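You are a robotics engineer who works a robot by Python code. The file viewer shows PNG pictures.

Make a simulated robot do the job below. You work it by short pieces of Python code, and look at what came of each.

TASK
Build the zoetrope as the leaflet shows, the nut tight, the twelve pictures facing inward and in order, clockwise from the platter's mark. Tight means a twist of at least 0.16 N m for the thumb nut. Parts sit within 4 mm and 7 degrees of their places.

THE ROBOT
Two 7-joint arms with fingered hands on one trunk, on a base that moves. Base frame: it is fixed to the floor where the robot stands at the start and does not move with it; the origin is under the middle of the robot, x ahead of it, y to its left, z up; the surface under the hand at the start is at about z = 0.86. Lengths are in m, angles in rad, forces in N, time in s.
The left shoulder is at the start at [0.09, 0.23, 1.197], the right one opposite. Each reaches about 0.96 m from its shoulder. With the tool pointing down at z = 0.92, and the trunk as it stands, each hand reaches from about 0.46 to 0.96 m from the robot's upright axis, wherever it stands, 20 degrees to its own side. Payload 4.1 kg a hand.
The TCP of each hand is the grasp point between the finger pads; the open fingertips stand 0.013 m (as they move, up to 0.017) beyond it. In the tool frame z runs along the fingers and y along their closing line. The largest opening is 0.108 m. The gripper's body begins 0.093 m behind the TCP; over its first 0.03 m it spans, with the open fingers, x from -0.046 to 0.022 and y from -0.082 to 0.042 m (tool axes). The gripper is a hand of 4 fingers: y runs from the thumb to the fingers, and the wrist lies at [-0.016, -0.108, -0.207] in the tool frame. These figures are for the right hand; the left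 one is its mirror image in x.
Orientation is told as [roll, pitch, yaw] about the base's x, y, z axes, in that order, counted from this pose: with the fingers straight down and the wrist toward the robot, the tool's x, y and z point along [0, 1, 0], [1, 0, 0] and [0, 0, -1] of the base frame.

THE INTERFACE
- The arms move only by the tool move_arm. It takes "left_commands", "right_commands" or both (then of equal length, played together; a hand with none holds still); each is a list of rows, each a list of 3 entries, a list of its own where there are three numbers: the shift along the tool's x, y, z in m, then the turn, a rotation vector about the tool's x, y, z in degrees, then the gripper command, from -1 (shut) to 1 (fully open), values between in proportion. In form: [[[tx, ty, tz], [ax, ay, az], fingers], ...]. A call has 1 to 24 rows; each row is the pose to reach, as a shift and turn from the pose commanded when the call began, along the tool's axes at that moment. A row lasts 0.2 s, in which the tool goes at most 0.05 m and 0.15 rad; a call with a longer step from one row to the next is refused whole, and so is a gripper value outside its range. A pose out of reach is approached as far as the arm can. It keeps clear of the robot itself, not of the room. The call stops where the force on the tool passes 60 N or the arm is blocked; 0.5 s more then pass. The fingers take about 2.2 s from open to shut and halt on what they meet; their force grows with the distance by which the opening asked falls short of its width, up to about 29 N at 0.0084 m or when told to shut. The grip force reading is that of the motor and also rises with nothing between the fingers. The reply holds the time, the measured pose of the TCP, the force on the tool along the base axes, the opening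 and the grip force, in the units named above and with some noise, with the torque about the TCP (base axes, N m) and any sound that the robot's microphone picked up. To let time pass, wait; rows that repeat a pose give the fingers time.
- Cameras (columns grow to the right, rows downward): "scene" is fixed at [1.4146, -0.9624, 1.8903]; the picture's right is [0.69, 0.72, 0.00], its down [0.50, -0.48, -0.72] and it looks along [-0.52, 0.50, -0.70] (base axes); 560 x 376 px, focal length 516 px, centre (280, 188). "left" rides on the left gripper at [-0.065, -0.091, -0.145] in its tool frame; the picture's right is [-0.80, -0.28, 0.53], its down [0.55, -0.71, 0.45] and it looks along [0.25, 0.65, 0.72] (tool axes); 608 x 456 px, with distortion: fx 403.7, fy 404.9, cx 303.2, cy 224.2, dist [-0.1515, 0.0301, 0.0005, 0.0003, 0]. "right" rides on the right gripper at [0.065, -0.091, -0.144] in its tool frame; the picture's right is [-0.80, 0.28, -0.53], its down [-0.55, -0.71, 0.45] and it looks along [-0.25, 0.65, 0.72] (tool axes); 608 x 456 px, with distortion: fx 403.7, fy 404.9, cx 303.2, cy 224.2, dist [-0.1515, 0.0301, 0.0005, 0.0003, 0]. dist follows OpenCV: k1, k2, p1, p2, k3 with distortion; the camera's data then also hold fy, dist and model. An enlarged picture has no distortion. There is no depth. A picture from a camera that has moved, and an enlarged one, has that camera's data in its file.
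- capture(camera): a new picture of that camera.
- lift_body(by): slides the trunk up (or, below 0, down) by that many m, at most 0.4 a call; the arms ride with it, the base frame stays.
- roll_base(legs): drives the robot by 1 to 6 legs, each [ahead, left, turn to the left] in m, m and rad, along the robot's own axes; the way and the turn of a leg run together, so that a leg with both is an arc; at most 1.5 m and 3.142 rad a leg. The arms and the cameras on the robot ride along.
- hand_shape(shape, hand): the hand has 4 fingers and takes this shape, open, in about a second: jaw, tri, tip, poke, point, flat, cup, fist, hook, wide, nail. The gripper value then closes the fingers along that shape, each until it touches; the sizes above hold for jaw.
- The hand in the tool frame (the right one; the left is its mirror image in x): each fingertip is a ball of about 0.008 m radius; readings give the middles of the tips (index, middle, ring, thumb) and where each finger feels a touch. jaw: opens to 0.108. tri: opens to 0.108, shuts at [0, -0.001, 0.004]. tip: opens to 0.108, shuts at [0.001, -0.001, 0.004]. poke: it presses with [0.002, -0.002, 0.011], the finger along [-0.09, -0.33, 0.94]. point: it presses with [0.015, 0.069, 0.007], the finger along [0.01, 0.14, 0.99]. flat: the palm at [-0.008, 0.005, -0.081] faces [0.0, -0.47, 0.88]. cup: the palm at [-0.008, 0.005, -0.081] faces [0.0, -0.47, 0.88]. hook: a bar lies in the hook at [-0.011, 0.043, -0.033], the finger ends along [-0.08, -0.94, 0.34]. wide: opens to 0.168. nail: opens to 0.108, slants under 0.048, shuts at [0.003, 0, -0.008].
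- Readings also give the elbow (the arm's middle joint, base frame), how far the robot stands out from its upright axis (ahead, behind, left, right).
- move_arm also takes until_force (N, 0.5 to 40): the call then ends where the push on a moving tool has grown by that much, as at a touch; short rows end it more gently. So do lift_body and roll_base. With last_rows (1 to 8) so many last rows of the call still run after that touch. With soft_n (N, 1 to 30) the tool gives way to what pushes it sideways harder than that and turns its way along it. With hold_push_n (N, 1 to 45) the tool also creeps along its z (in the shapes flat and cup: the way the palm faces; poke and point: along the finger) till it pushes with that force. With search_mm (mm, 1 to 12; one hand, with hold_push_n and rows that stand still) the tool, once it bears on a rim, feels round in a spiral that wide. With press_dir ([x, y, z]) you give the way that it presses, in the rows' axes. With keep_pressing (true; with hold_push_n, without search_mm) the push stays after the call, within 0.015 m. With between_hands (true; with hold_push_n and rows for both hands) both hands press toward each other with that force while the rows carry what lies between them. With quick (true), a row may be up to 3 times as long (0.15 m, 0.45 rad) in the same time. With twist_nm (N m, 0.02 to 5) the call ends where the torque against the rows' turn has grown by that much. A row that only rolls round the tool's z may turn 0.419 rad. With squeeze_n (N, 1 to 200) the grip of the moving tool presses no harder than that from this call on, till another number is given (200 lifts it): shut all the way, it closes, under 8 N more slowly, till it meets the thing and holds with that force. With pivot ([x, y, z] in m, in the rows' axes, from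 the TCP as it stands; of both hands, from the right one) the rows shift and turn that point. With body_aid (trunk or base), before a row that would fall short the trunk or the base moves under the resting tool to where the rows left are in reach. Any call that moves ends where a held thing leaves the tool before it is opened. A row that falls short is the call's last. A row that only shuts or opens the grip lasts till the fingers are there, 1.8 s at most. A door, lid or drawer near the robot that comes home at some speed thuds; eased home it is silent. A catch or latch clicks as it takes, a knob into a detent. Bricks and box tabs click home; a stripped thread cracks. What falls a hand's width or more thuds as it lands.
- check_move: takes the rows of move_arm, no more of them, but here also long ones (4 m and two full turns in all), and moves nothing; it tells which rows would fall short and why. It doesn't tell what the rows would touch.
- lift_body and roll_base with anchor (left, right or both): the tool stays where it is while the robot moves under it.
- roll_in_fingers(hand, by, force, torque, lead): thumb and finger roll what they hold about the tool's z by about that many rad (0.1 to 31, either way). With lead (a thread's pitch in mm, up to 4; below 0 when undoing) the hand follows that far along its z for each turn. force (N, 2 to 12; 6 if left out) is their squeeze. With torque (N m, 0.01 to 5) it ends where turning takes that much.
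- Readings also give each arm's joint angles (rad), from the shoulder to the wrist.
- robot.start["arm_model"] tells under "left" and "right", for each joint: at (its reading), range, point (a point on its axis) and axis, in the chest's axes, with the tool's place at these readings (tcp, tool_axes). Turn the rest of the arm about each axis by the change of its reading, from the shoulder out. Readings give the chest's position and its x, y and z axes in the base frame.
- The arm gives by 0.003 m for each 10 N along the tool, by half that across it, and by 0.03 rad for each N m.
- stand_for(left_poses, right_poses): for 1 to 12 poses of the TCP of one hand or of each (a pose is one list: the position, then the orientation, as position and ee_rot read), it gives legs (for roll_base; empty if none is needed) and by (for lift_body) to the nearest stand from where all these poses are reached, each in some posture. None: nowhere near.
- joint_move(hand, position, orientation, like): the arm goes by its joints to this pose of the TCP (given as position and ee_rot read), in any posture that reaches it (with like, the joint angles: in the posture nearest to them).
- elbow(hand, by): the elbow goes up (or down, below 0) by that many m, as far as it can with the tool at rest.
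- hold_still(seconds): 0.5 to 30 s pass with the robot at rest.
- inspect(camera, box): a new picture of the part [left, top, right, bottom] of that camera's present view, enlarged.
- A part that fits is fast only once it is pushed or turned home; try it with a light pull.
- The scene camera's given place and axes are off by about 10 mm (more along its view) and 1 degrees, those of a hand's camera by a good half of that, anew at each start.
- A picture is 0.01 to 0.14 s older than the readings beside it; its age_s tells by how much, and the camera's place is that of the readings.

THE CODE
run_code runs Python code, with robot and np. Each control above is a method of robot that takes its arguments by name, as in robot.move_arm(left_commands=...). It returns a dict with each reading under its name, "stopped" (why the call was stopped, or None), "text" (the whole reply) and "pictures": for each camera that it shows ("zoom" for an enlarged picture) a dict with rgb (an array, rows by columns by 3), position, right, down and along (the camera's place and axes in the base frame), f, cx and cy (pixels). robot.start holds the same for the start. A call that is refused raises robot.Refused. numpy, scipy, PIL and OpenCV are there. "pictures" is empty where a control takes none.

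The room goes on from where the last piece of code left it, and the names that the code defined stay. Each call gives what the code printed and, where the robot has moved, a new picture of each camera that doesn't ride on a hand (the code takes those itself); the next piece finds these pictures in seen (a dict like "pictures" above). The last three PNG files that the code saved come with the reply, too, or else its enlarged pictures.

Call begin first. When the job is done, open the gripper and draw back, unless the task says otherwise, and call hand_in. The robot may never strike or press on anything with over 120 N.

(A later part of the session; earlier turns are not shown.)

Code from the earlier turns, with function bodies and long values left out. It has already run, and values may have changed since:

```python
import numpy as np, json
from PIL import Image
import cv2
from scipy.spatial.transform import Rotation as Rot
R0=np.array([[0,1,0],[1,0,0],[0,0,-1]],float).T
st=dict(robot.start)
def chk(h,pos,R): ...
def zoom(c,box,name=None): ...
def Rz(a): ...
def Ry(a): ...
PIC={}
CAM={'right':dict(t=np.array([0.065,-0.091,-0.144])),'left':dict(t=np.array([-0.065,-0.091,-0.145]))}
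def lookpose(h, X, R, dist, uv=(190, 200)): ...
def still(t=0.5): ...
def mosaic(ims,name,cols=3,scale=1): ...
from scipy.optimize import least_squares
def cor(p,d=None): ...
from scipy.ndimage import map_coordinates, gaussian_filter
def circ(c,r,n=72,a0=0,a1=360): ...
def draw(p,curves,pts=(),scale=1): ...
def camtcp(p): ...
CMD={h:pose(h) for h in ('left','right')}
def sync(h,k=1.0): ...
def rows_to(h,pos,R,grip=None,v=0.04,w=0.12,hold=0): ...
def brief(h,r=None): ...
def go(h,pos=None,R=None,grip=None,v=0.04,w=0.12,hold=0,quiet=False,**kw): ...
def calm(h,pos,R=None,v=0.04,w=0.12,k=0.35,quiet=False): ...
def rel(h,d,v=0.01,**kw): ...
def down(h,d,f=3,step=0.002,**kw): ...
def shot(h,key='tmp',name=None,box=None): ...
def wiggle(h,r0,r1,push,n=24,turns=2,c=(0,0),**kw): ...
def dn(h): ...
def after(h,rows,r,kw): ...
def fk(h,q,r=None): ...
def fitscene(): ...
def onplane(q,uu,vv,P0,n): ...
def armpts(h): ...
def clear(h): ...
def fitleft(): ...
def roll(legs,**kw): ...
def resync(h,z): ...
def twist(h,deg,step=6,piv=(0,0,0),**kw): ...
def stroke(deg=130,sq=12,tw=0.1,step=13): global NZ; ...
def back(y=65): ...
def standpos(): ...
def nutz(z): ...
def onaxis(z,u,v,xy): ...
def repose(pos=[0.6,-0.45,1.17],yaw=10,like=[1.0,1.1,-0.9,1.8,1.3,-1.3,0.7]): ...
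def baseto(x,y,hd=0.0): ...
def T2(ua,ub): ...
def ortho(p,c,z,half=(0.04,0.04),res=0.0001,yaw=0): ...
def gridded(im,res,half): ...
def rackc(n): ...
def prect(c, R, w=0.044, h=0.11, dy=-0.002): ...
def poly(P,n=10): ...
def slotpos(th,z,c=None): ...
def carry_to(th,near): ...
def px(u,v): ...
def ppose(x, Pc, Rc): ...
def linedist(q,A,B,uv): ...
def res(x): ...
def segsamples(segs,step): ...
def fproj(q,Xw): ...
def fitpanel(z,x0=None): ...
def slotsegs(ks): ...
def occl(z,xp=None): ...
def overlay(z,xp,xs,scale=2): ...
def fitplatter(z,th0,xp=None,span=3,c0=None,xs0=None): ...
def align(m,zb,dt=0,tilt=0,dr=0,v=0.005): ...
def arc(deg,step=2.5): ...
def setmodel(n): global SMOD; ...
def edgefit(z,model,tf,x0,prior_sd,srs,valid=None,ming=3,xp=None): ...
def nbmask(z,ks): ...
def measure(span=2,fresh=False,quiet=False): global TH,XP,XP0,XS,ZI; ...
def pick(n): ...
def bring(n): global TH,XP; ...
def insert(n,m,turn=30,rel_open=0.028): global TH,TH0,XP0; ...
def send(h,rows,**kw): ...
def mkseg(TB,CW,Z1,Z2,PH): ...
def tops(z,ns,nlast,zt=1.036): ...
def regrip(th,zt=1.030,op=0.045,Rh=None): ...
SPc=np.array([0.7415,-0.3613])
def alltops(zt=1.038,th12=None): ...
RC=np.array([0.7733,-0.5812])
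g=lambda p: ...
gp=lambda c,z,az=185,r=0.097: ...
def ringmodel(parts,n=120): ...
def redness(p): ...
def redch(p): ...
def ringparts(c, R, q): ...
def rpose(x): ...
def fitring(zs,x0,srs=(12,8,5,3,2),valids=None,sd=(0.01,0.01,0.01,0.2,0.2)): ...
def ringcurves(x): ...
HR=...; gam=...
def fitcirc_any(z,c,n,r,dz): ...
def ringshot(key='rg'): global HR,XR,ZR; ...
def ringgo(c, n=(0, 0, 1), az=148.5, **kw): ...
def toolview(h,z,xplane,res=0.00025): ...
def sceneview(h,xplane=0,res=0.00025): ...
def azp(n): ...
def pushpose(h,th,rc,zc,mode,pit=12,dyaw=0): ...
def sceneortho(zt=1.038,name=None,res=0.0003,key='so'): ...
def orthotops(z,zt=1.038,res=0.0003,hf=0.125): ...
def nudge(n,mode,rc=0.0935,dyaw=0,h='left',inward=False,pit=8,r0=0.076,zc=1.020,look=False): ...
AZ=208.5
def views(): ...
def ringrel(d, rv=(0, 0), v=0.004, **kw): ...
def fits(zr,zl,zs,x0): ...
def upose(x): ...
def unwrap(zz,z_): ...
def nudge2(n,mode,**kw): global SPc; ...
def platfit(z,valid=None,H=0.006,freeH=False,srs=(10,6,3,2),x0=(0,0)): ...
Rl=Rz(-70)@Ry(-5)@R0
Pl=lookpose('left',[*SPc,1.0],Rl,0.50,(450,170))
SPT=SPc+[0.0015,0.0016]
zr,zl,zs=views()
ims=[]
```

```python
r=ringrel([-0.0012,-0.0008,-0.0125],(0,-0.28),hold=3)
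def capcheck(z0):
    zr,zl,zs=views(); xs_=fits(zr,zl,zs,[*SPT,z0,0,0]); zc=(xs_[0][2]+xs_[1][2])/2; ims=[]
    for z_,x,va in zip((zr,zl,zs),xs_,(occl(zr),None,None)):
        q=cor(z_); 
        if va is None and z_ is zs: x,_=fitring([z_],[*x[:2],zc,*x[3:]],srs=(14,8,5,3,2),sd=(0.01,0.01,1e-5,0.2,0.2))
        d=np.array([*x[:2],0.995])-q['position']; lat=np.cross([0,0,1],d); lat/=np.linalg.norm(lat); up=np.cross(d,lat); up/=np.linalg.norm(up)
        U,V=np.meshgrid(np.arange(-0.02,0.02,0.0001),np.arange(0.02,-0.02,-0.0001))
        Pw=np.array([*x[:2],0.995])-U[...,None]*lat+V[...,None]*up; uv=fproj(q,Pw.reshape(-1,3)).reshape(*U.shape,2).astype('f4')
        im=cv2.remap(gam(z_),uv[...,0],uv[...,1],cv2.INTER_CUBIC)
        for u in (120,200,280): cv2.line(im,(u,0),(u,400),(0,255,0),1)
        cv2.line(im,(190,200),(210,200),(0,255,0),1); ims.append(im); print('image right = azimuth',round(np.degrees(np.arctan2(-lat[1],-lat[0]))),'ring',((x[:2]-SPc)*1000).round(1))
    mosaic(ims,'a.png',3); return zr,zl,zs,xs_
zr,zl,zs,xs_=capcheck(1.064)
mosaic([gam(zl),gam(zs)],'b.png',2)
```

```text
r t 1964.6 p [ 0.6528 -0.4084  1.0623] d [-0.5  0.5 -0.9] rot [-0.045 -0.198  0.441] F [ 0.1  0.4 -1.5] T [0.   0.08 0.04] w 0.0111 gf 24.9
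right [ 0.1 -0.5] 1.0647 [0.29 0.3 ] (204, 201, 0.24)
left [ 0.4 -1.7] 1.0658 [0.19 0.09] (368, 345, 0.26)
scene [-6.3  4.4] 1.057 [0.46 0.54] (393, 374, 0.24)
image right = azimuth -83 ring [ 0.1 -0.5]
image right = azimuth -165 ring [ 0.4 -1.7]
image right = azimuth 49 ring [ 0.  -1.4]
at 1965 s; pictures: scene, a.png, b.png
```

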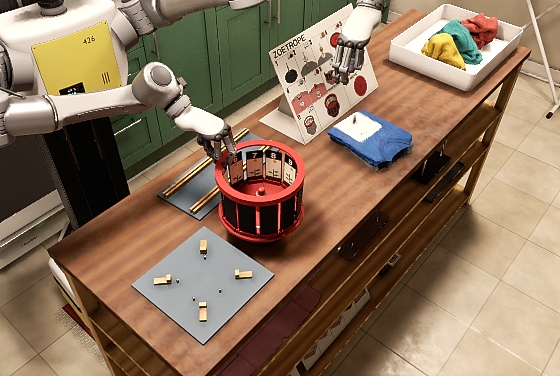

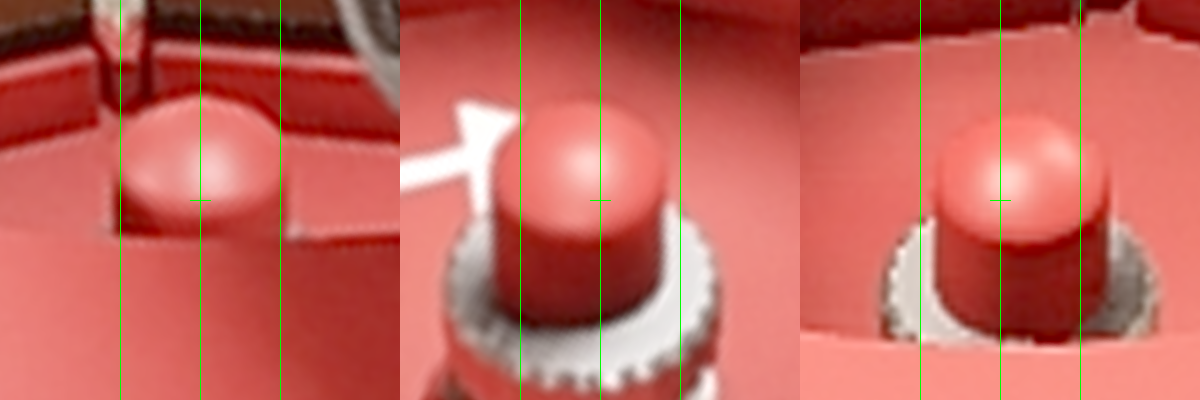

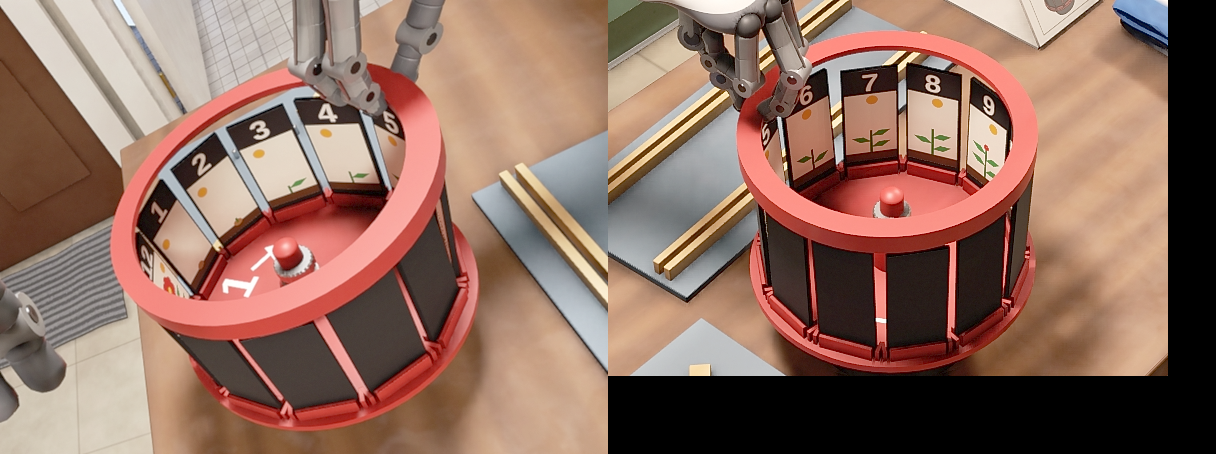

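```python
ax=Rz(195+90)[:,0]   # turning about this axis lowers the side at azimuth 195
print((Rot.from_rotvec(np.radians(4)*ax).as_matrix()@Rz(195)[:,0])[2])
r=ringrel([-0.0040,-0.0012,0.002],(4*ax[0]-0.25,4*ax[1]-0.2),v=0.002,hold=3)
r=ringrel([0,0,-0.0115],v=0.0015,hold=2,until_force=3); print(r['text'][:300])
def capcheck(z0,t0=(0,0)):
    zr,zl,zs=views(); xs_=fits(zr,zl,zs,[*(CMD['right'][0]+CMD['right'][1]@HR[0])[:2],z0,*np.radians(t0)]); zc=(xs_[0][2]+xs_[1][2])/2; ims=[]
    for z_,x,va in zip((zr,zl,zs),xs_,(occl(zr),None,None)):
        q=cor(z_); 
        if va is None and z_ is zs: x,_=fitring([z_],[*x[:2],zc,*x[3:]],srs=(14,8,5,3,2),sd=(0.01,0.01,1e-5,0.2,0.2))
        d=np.array([*x[:2],0.995])-q['position']; lat=np.cross([0,0,1],d); lat/=np.linalg.norm(lat); up=np.cross(d,lat); up/=np.linalg.norm(up)
        U,V=np.meshgrid(np.arange(-0.02,0.02,0.0001),np.arange(0.02,-0.02,-0.0001))
        Pw=np.array([*x[:2],0.995])-U[...,None]*lat+V[...,None]*up; uv=fproj(q,Pw.reshape(-1,3)).reshape(*U.shape,2).astype('f4')
        im=cv2.remap(gam(z_),uv[...,0],uv[...,1],cv2.INTER_CUBIC)
        for u in (120,200,280): cv2.line(im,(u,0),(u,400),(0,255,0),1)
        cv2.line(im,(190,200),(210,200),(0,255,0),1); ims.append(im); print('image right = azimuth',round(np.degrees(np.arctan2(-lat[1],-lat[0]))),'ring',((x[:2]-SPc)*1000).round(1))
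    mosaic(ims,'a.png',3); mosaic([gam(zr),gam(zl),gam(zs)],'b.png',3); return zr,zl,zs,xs_
zr,zl,zs,xs_=capcheck(1.056,4*ax[:2])
```

```text
-0.06975647374412529
r t 1966.5 p [ 0.6516 -0.4089  1.0571] d [ 1.9  1.1 -1.2] rot [-0.064 -0.264  0.447] F [-0.8  0.5 -0.3] T [-0.06  0.11 -0.05] w 0.0111 gf 25.4
r t 1969.0 p [ 0.6507 -0.4096  1.046 ] d [ 1.   0.4 -0.8] rot [-0.064 -0.264  0.447] F [-0.5  0.2 -0.5] T [-0.03  0.   -0.01] w 0.0111 gf 24.7
time: 1969.0
left_position: [0.7647, -0.1106, 1.2284]
left_ee_rot: [0.017, -0.088, -1.197]
left_contact_force: [0.0, -0.5, -0.7]
left_mean force: [-0.29, -0.07, 0.23]
left_torque: [0.02, 0.0, 0.03]
left_gripper_width: 0.0458
left_gripper_force: 0.0
left_shape: tri
left_fingertips: [[-0.0089, 0.0312,
right [-3.4 -2. ] 1.0555 [ 1.9  -4.51] (207, 204, 0.25)
left [-5.1 -3.2] 1.058 [ 1.58 -4.42] (364, 351, 0.25)
scene [-10.1   2.2] 1.0483 [ 1.95 -4.13] (395, 380, 0.25)
image right = azimuth -83 ring [-3.4 -2. ]
image right = azimuth -166 ring [-5.1 -3.2]
image right = azimuth 49 ring [-3.6 -3.7]
at 1969 s; pictures: scene, a.png, b.png
```

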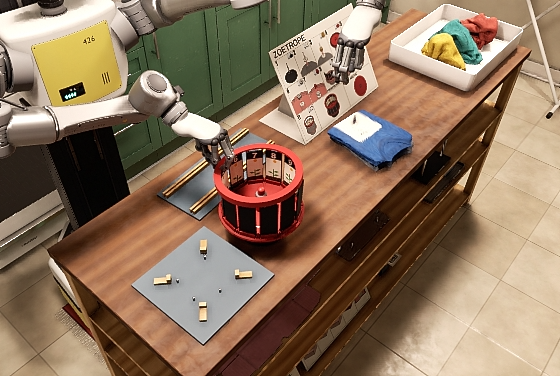

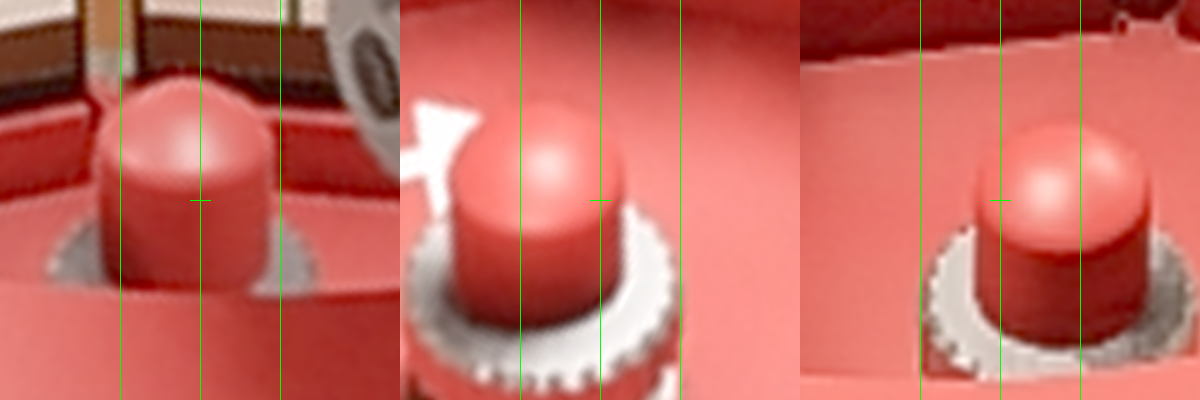

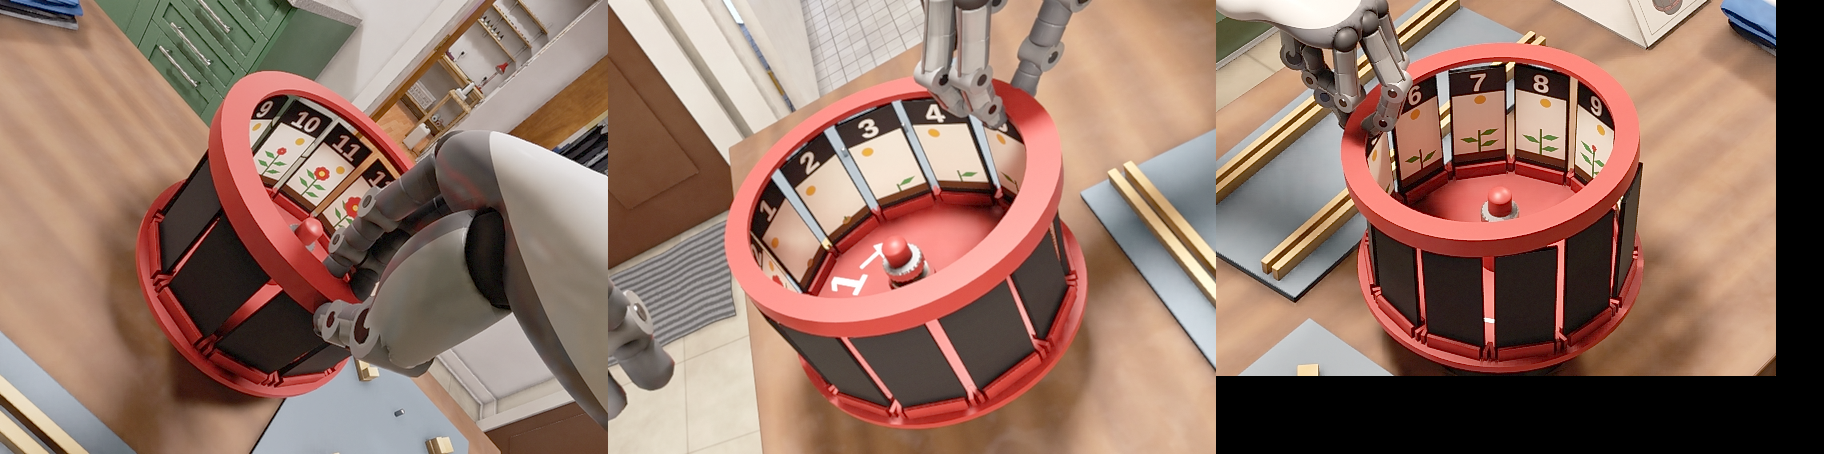

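```python
r=ringrel([0,0,0.0040],v=0.001,hold=2)
r=ringrel([0.0066,0.0020,0],v=0.001,hold=3); still()
zr,zl,zs,xs_=capcheck(1.060,4*ax[:2])
```

```text
r t 1972.1 p [ 0.6507 -0.4092  1.0504] d [ 1.   0.8 -0.4] rot [-0.064 -0.264  0.447] F [ 0.4 -0.4 -0.8] T [-0.04  0.07 -0.01] w 0.0111 gf 24.6
r t 1974.6 p [ 0.6563 -0.4066  1.0499] d [ 0.   1.4 -0.9] rot [-0.064 -0.264  0.447] F [ 0.8 -0.8 -0.7] T [-0.02  0.04 -0.02] w 0.0111 gf 24.6
right [1.9 2.8] 1.0589 [ 1.45 -3.42] (205, 201, 0.26)
left [2.2 1.4] 1.0619 [ 1.19 -3.5 ] (360, 346, 0.25)
scene [-4.2  6. ] 1.051 [ 1.45 -3.1 ] (399, 386, 0.25)
image right = azimuth -83 ring [1.9 2.8]
image right = azimuth -165 ring [2.2 1.4]
image right = azimuth 49 ring [ 3.1 -0.6]
at 1975 s; pictures: scene, a.png, b.png
```

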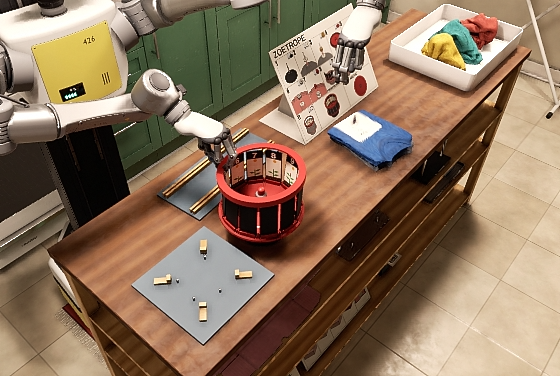

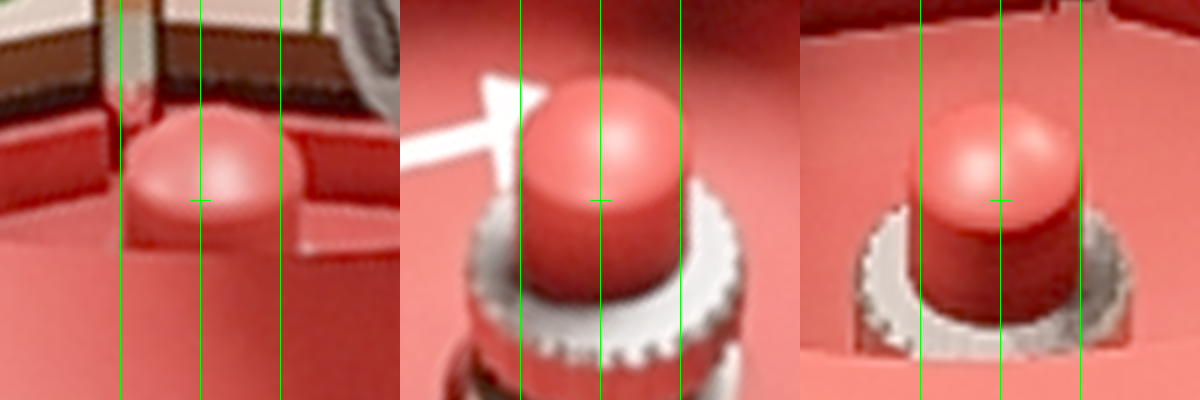

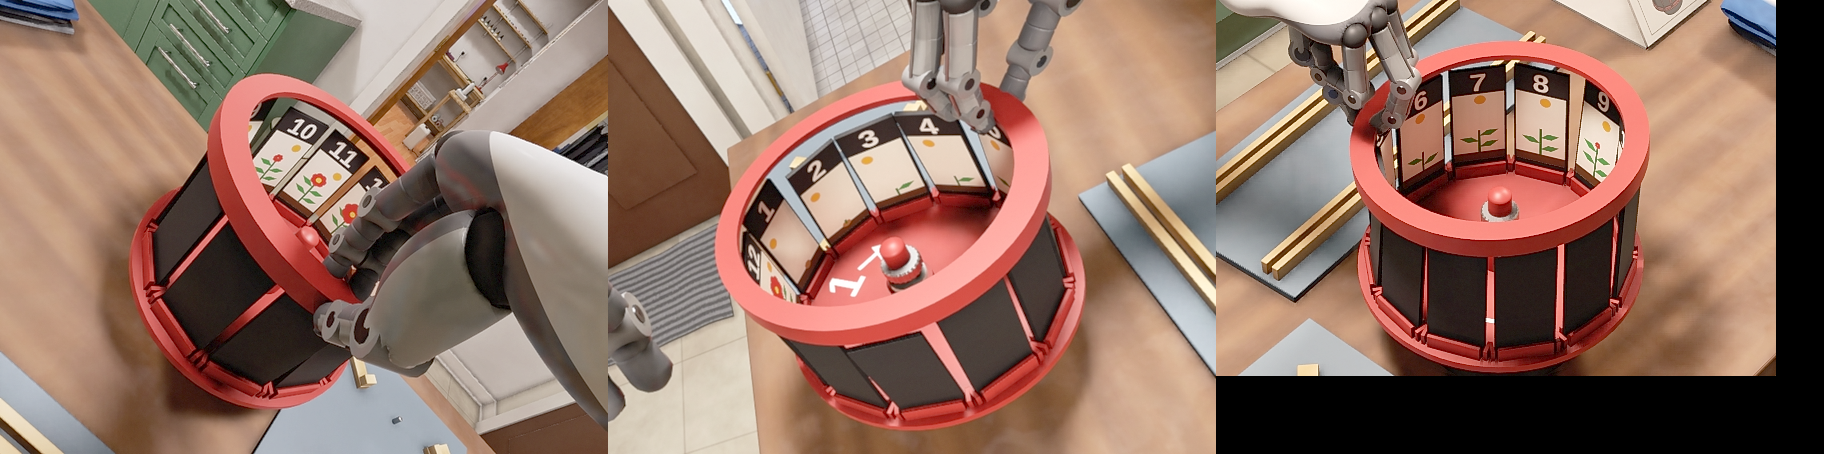

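```python
def big(z_,cv=()):
    z2=dict(z_); z2['rgb']=gam(z_); return draw(z2,list(cv),[],2)
keep=SPc; SPc=keep+[0.002,0.0003]; cv=alltops(1.043); SPc=keep
Image.fromarray(big(zl,cv)).save('a.png'); Image.fromarray(big(zs,alltops(1.040))).save('b.png'); Image.fromarray(big(zr,cv)).save('c.png')
```

```text
at 1975 s; pictures: a.png, b.png, c.png
```

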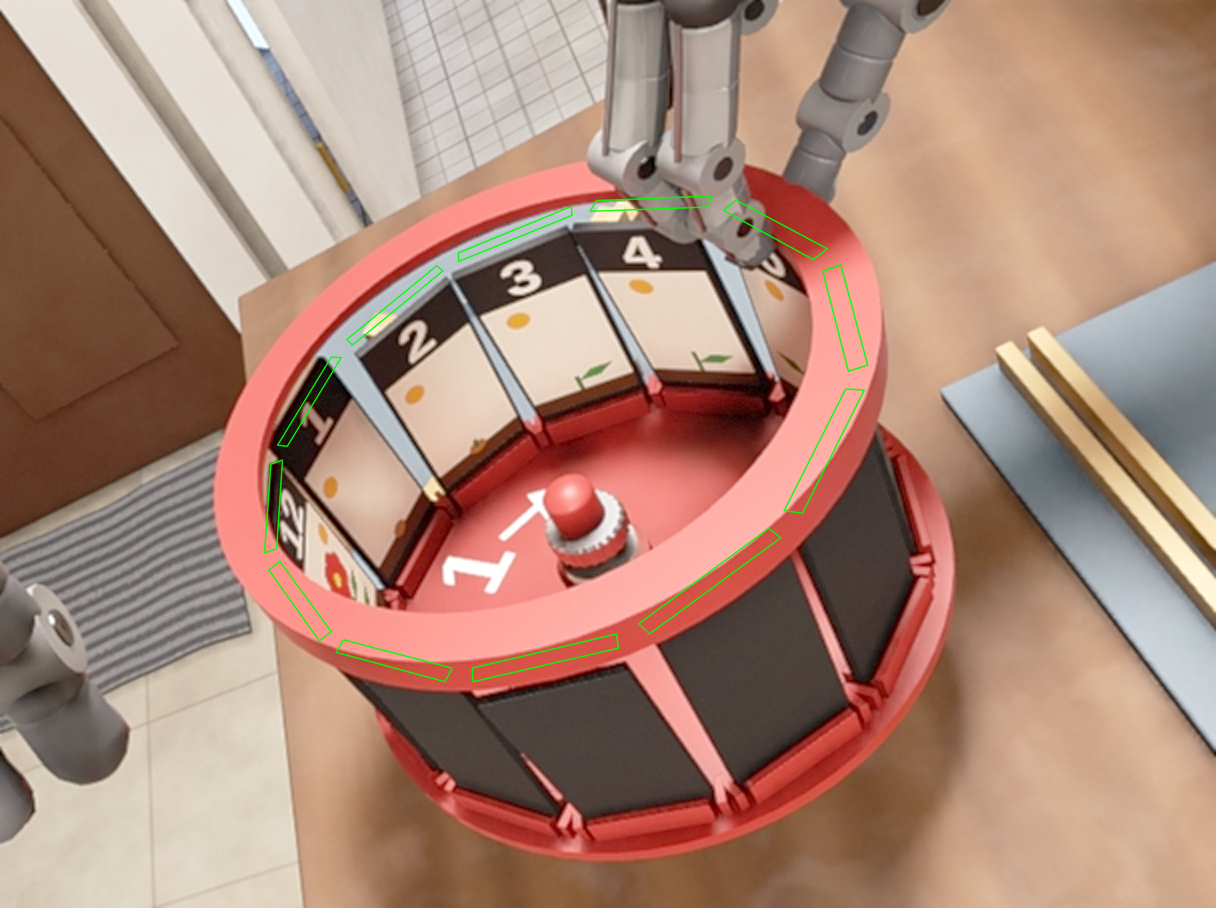

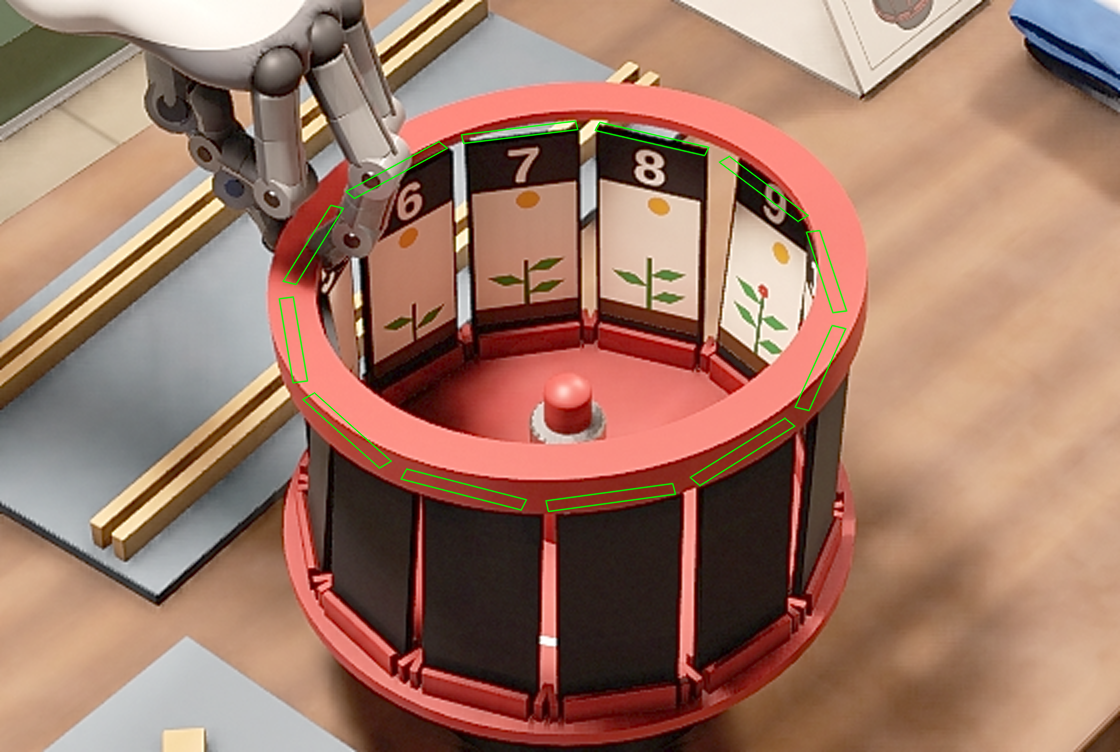

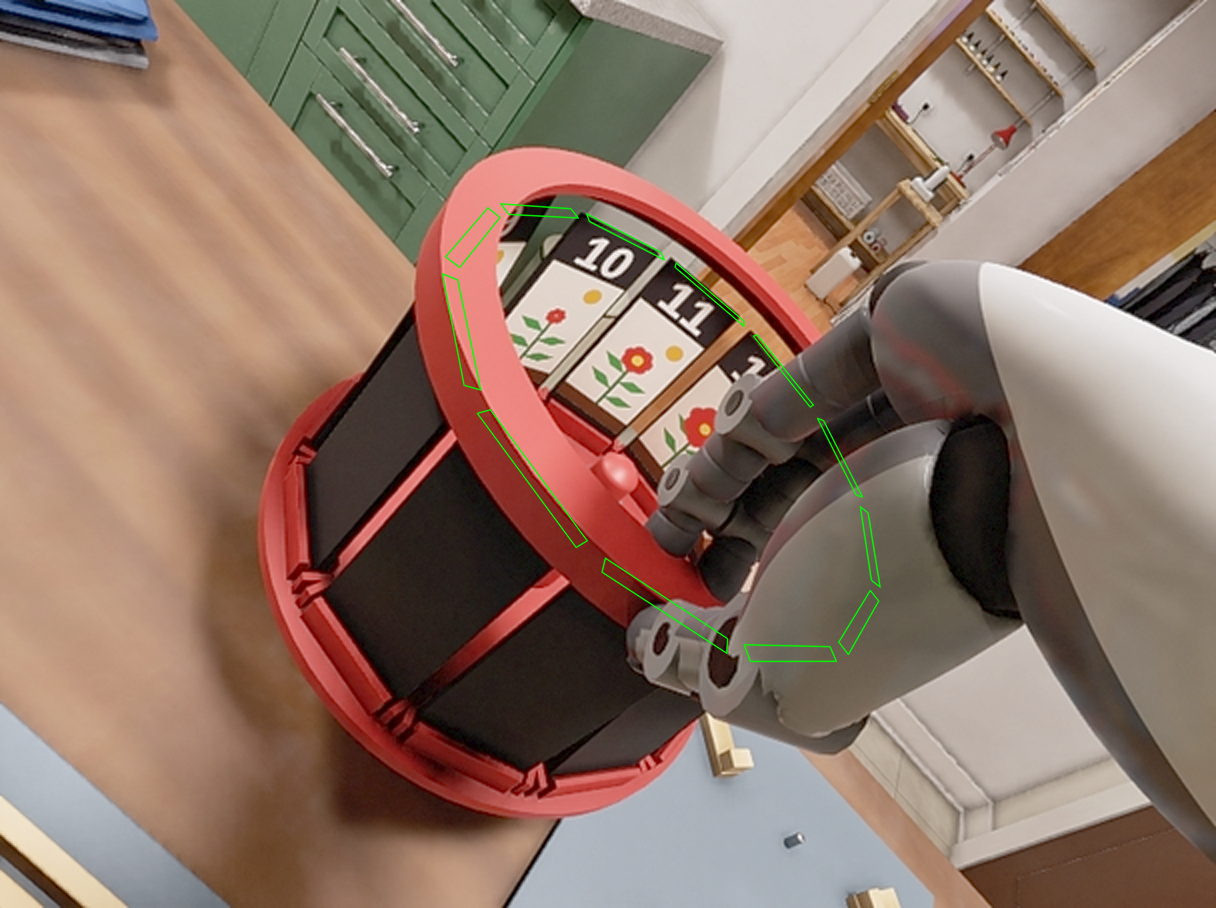

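```python
r=ringrel([0,0.0078,0],v=0.001,hold=2)
r=ringrel([0,0,-0.0025],(-3.55,0.77),v=0.001,hold=3); 
zl1=shot('left','t',None,[330,50,608,300])
r=ringrel([0.0009,-0.0098,0],v=0.001,hold=3); still()
zr,zl,zs,xs_=capcheck(1.0575,(-2.25,-2.68))
mosaic([gam(zl1),gam(zl),gam(zs),gam(zr)],'b.png',2)
```

```text
r t 1977.6 p [ 0.6573 -0.4001  1.0498] d [ 1.   0.1 -1. ] rot [-0.064 -0.264  0.447] F [ 0.8  0.2 -0.3] T [0.02 0.06 0.02] w 0.0111 gf 24.4
r t 1979.5 p [ 0.656  -0.3999  1.0519] d [-0.2  0.7 -0.6] rot [-0.116 -0.228  0.458] F [ 0.1 -0.3 -0.9] T [-0.03  0.07  0.01] w 0.0111 gf 24.6
r t 1982.6 p [ 0.6561 -0.4096  1.051 ] d [-1.   0.8 -1.5] rot [-0.116 -0.228  0.458] F [ 0.6  0.4 -0.3] T [-0.05  0.03  0.  ] w 0.0111 gf 25.2
right [ 2.2 -0.3] 1.058 [-1.9  -3.48] (205, 200, 0.26)
left [ 2.6 -1.3] 1.06 [-2.1  -3.46] (361, 344, 0.25)
scene [-3.8  3.5] 1.0492 [-1.82 -3.01] (401, 380, 0.25)
image right = azimuth -84 ring [ 2.2 -0.3]
image right = azimuth -165 ring [ 2.6 -1.3]
image right = azimuth 49 ring [ 3.7 -3.3]
at 1983 s; pictures: scene, a.png, b.png
```

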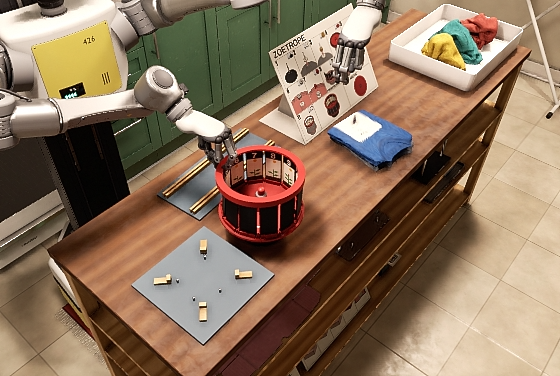

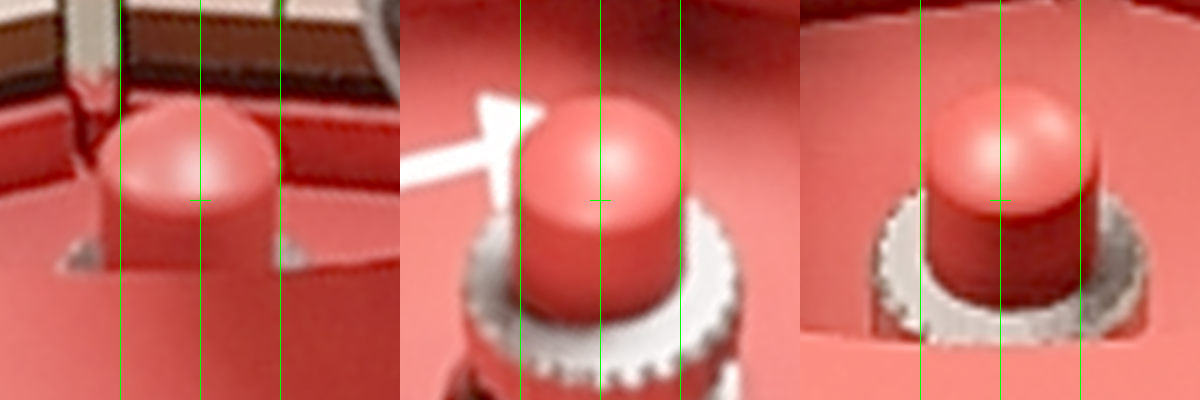

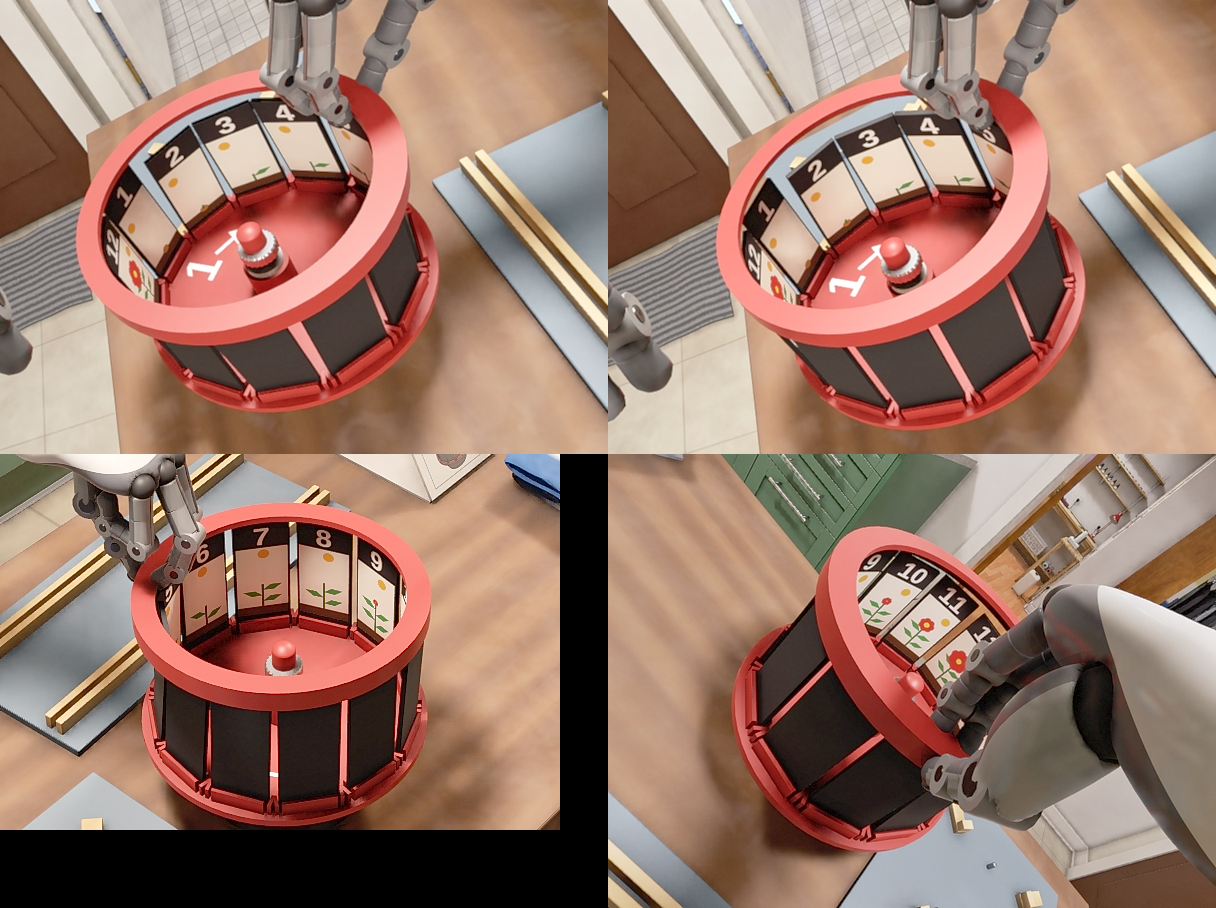

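```python
P,R=CMD['right']; c=P+R@HR[0]; A=Rot.from_rotvec(np.radians([2.1,2.9,0])).as_matrix()
r=go('right',c+np.array([0.0008,0.0002,-0.0062])+A@(P-c),A@R,v=0.0006,w=0.005,hold=3,until_force=3); still()
zr,zl,zs,xs_=capcheck(1.053,(0,0))
mosaic([gam(zl),gam(zs),gam(zr)],'b.png',2)
```

```text
r t 1986.8 p [ 0.6558 -0.4093  1.0507] d [-2.   0.8  1.7] rot [-0.067 -0.201  0.447] F [ 0.3 -0.5  0.9] T [-0.02 -0.04  0.  ] w 0.0113 gf 24.9
right [ 2.5 -0.6] 1.0575 [ 1.29 -2.76] (206, 205, 0.26)
left [ 2.9 -1.8] 1.0599 [ 0.99 -2.68] (362, 346, 0.25)
scene [-3.1  2.5] 1.0494 [ 1.18 -2.29] (394, 375, 0.25)
image right = azimuth -83 ring [ 2.5 -0.6]
image right = azimuth -165 ring [ 2.9 -1.8]
image right = azimuth 49 ring [ 4. -4.]
at 1987 s; pictures: scene, a.png, b.png
```

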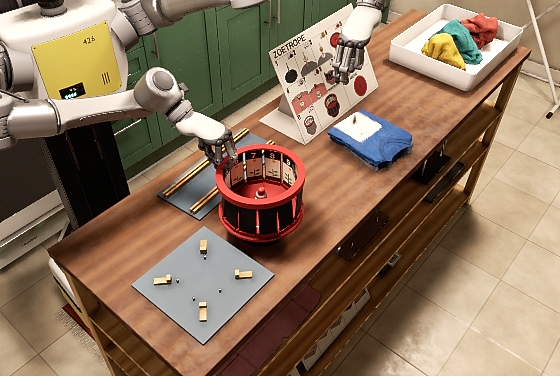

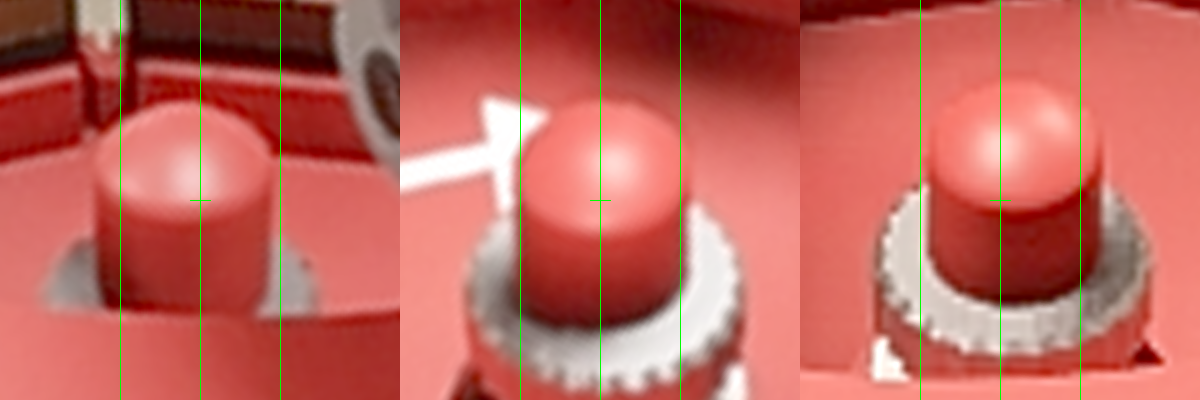

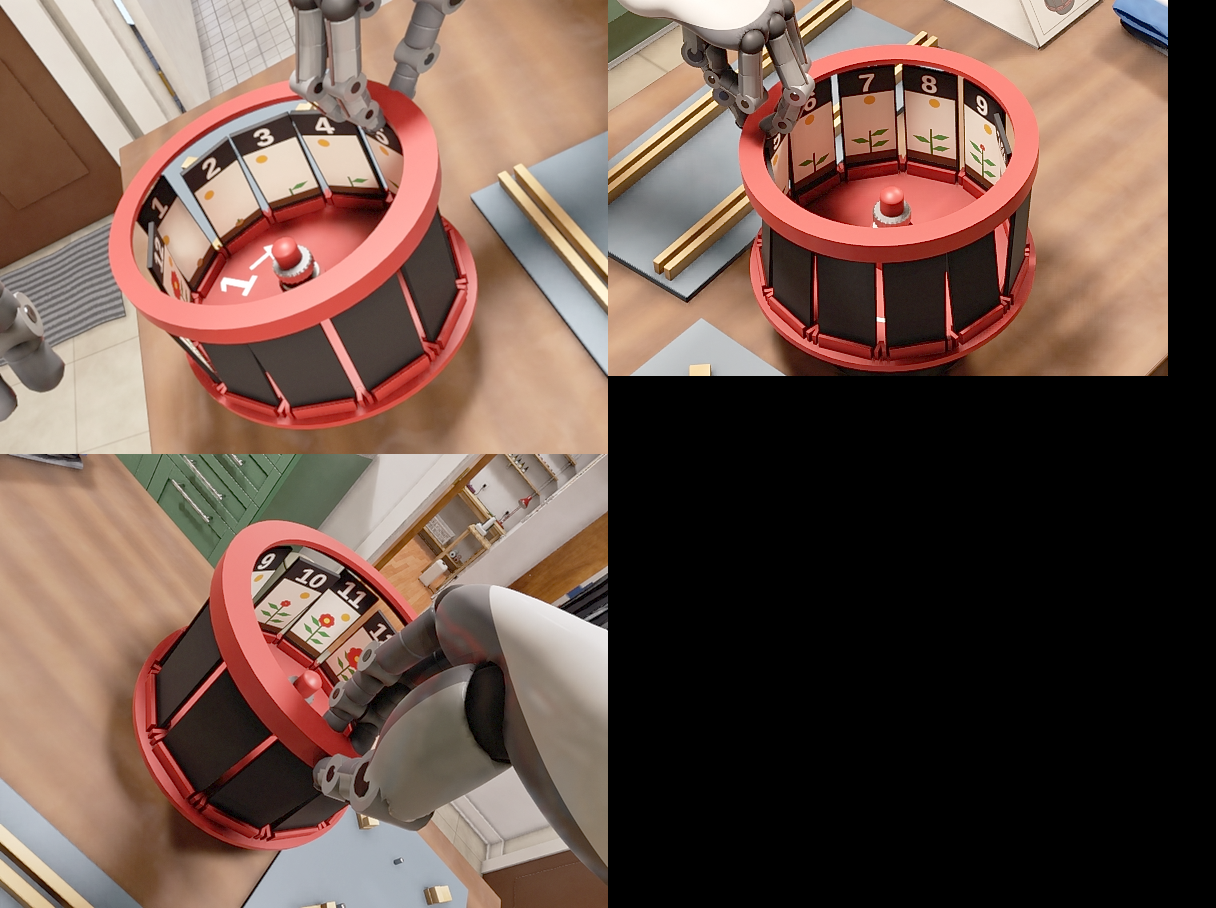

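```python
print(r['text'][-400:])
P,R=CMD['right']; A=Rot.from_rotvec(np.radians([1.2,-3.0,0])).as_matrix()
r=go('right',P+[0,0,0.001],A@R,v=0.001,w=0.01,hold=3)
r=ringrel([0.0018,0.0024,0],v=0.001,hold=3); still()
zr,zl,zs,xs_=capcheck(1.061,(1.5,-3.5))
keep=SPc; SPc=keep+[0.002,0.0003]; cv=alltops(1.043); SPc=keep
Image.fromarray(big(zl,cv)).save('b.png'); Image.fromarray(big(zs,alltops(1.040))).save('c.png')
```

```text
834, -1.108, 1.484]
right_elbow: [0.4757, -0.8062, 1.2666]
right joints allow a turn about the tool's z of: [1.92, -0.873]
trunk travel left (down, up): [-0.66, 0.28]
robot x, y, heading: [0.0231, -0.4821, 0.002]
stands out: [0.794, 0.293, 0.545, 0.396]
chest position: [0.0094, -0.4807, 1.1555]
chest axes: [[0.9999, 0.0002, 0.014], [-0.0002, 1.0, 0.0004], [-0.014, -0.0004, 0.9999]]
stops so far: 1
r t 1989.6 p [ 0.6586 -0.4086  1.0494] d [ 0.8  1.5 -0.6] rot [-0.067 -0.252  0.447] F [ 0.  -0.9 -0.9] T [-0.04  0.05 -0.01] w 0.0113 gf 25.2
r t 1991.5 p [ 0.6599 -0.4062  1.0503] d [0.3 1.5 0.3] rot [-0.067 -0.252  0.447] F [ 0.7 -0.2  0.3] T [-0.01  0.04  0.  ] w 0.0107 gf 24.3
right [22.1 18. ] 1.0525 [-1.75 -2.6 ] (151, 114, 0.56)
left [2.4 5.7] 1.0608 [ 0.94 -3.25] (366, 352, 0.25)
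scene [-3.3  9.7] 1.0504 [ 1.14 -2.96] (398, 384, 0.25)
image right = azimuth -80 ring [22.1 18. ]
image right = azimuth -165 ring [2.4 5.7]
image right = azimuth 49 ring [1.5 5.3]
at 1994 s; pictures: scene, a.png, b.png, c.png
```

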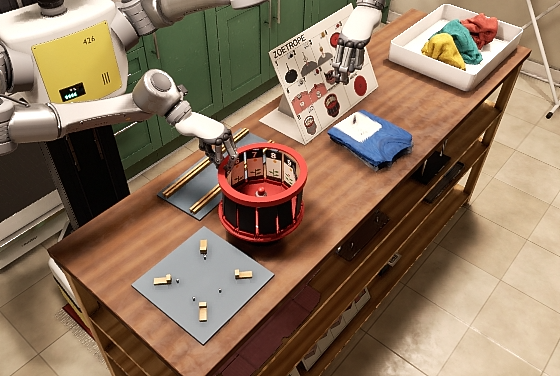

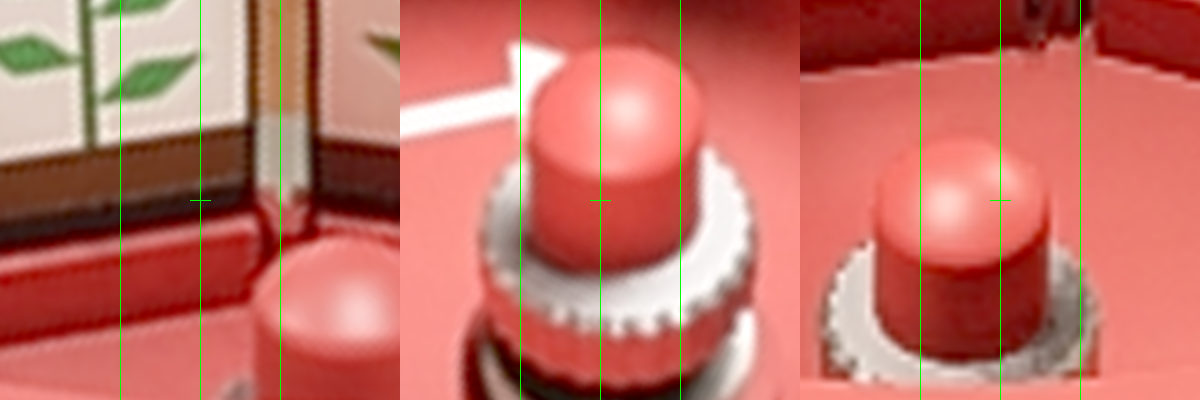

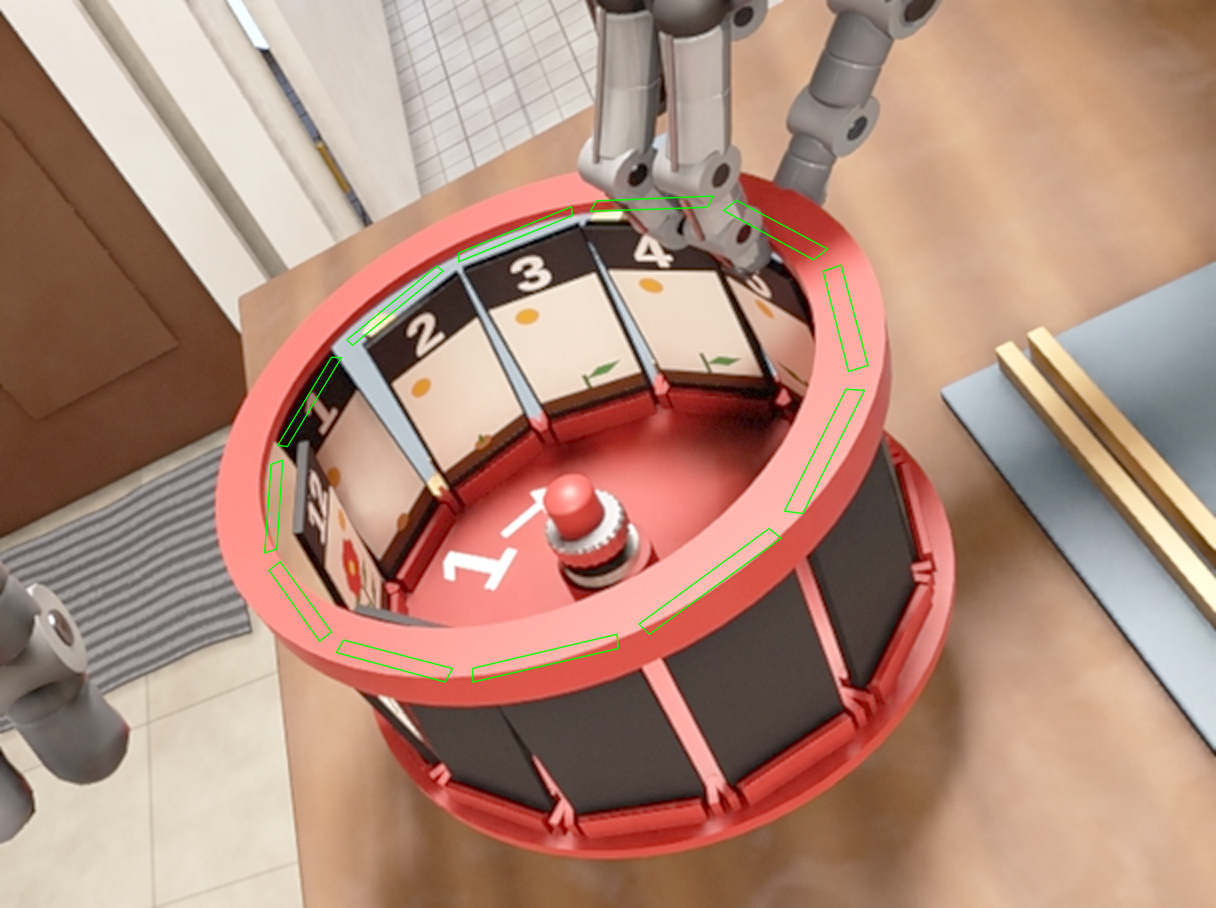

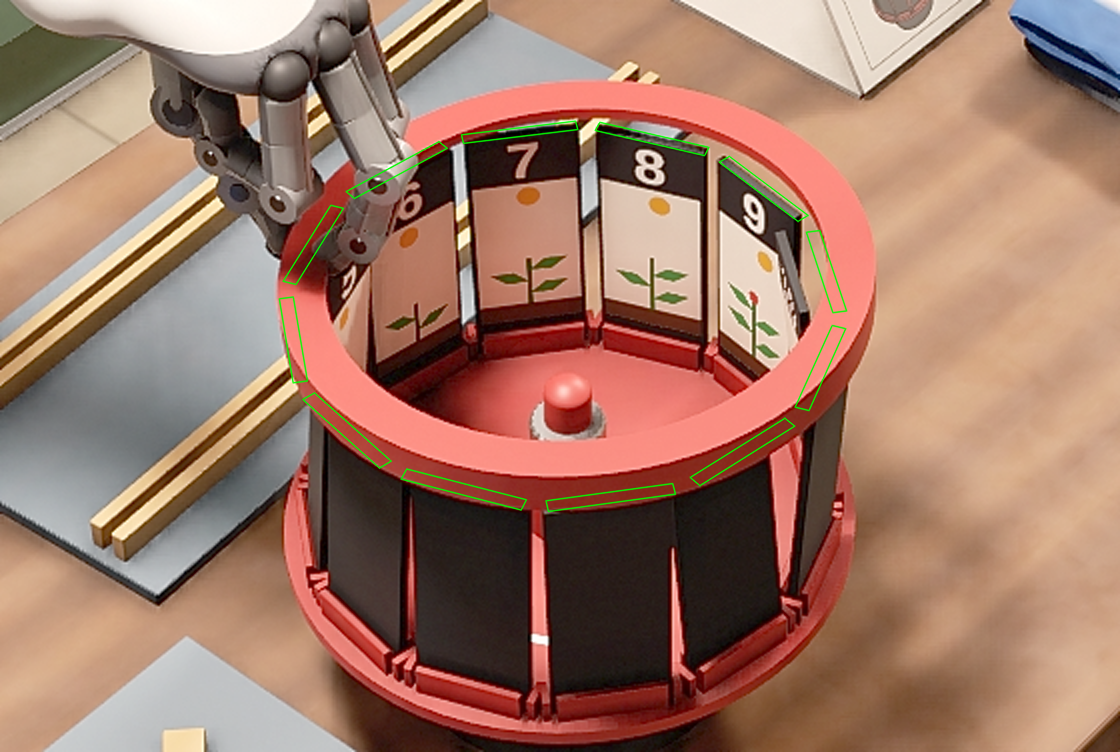

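```python
r=ringrel([0,0,0.018],v=0.002,hold=1)
r=ringrel([0,0,0.06],v=0.015,quiet=True); sync('right',0.5)
z=shot('right','rg',None,[20,10,440,440]); Pc,Rc=z['ctcp']; n=Rc@HR[1]
XR,e=fitring([z],[*(Pc+Rc@HR[0]),-n[1],n[0]],srs=(16,10,5,3,2),valids=[occl(z)],sd=(0.004,0.004,0.004,0.05,0.05)); c_,R_=rpose(XR); HR=(Rc.T@(c_-Pc),Rc.T@R_[:,2]); print(e,HR)
z=ringshot()
r=ringgo([0.765,-0.60,1.13],az=185,v=0.03,quiet=True)
r=ringgo([RC[0]+0.001,RC[1]-0.012,0.99],az=185,v=0.02,quiet=True)
r=ringgo([RC[0]+0.001,RC[1]-0.003,0.915],az=185,v=0.012,hold=2); sync('right',0.5)
z=ringshot(); print(XR[:2]-RC,st['right_joint angles'])
zs=zoom('scene',[120,215,290,330])
mosaic([draw(z,ringcurves(XR)[:2]+[circ([*RC,0.877],0.1065)],[],1),zs],'a.png',2)
Image.fromarray(sceneortho(1.040)).save('b.png')
```

```text
r t 1998.5 p [ 0.6605 -0.4072  1.0677] d [ 0.9  0.5 -0.3] rot [-0.067 -0.252  0.447] F [-0.4 -0.3 -1.2] T [-0.03  0.05 -0.03] w 0.011 gf 25.1
(205, 205, 0.23) (array([0.0096, 0.1001, 0.0175]), array([-0.0723,  0.1825, -0.9806]))
ring c-SP [7.8 5.9] z 1.135 tilt [ 2.   -3.48] (205, 205, 0.24) hand [  9.6 100.1  17.5] [-0.073  0.182 -0.981]
r t 2007.5 p [ 0.6747 -0.5927  0.9123] d [ 2.1  0.4 -2.3] rot [-0.072 -0.182  0.012] F [ 1.1  1.1 -0.9] T [-0.03  0.05  0.01] w 0.0106 gf 24.9
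ring c-SP [  32.7 -219.1] z 0.9138 tilt [ 0.37 -0.07] (222, 222, 0.25) hand [13.7 99.1 16.7] [-0.077  0.18  -0.981]
[0.0009 0.0008] [1.47, 0.895, -1.73, 2.08, 0.543, -1.269, 1.805]
at 2007 s; pictures: scene, a.png, b.png
```

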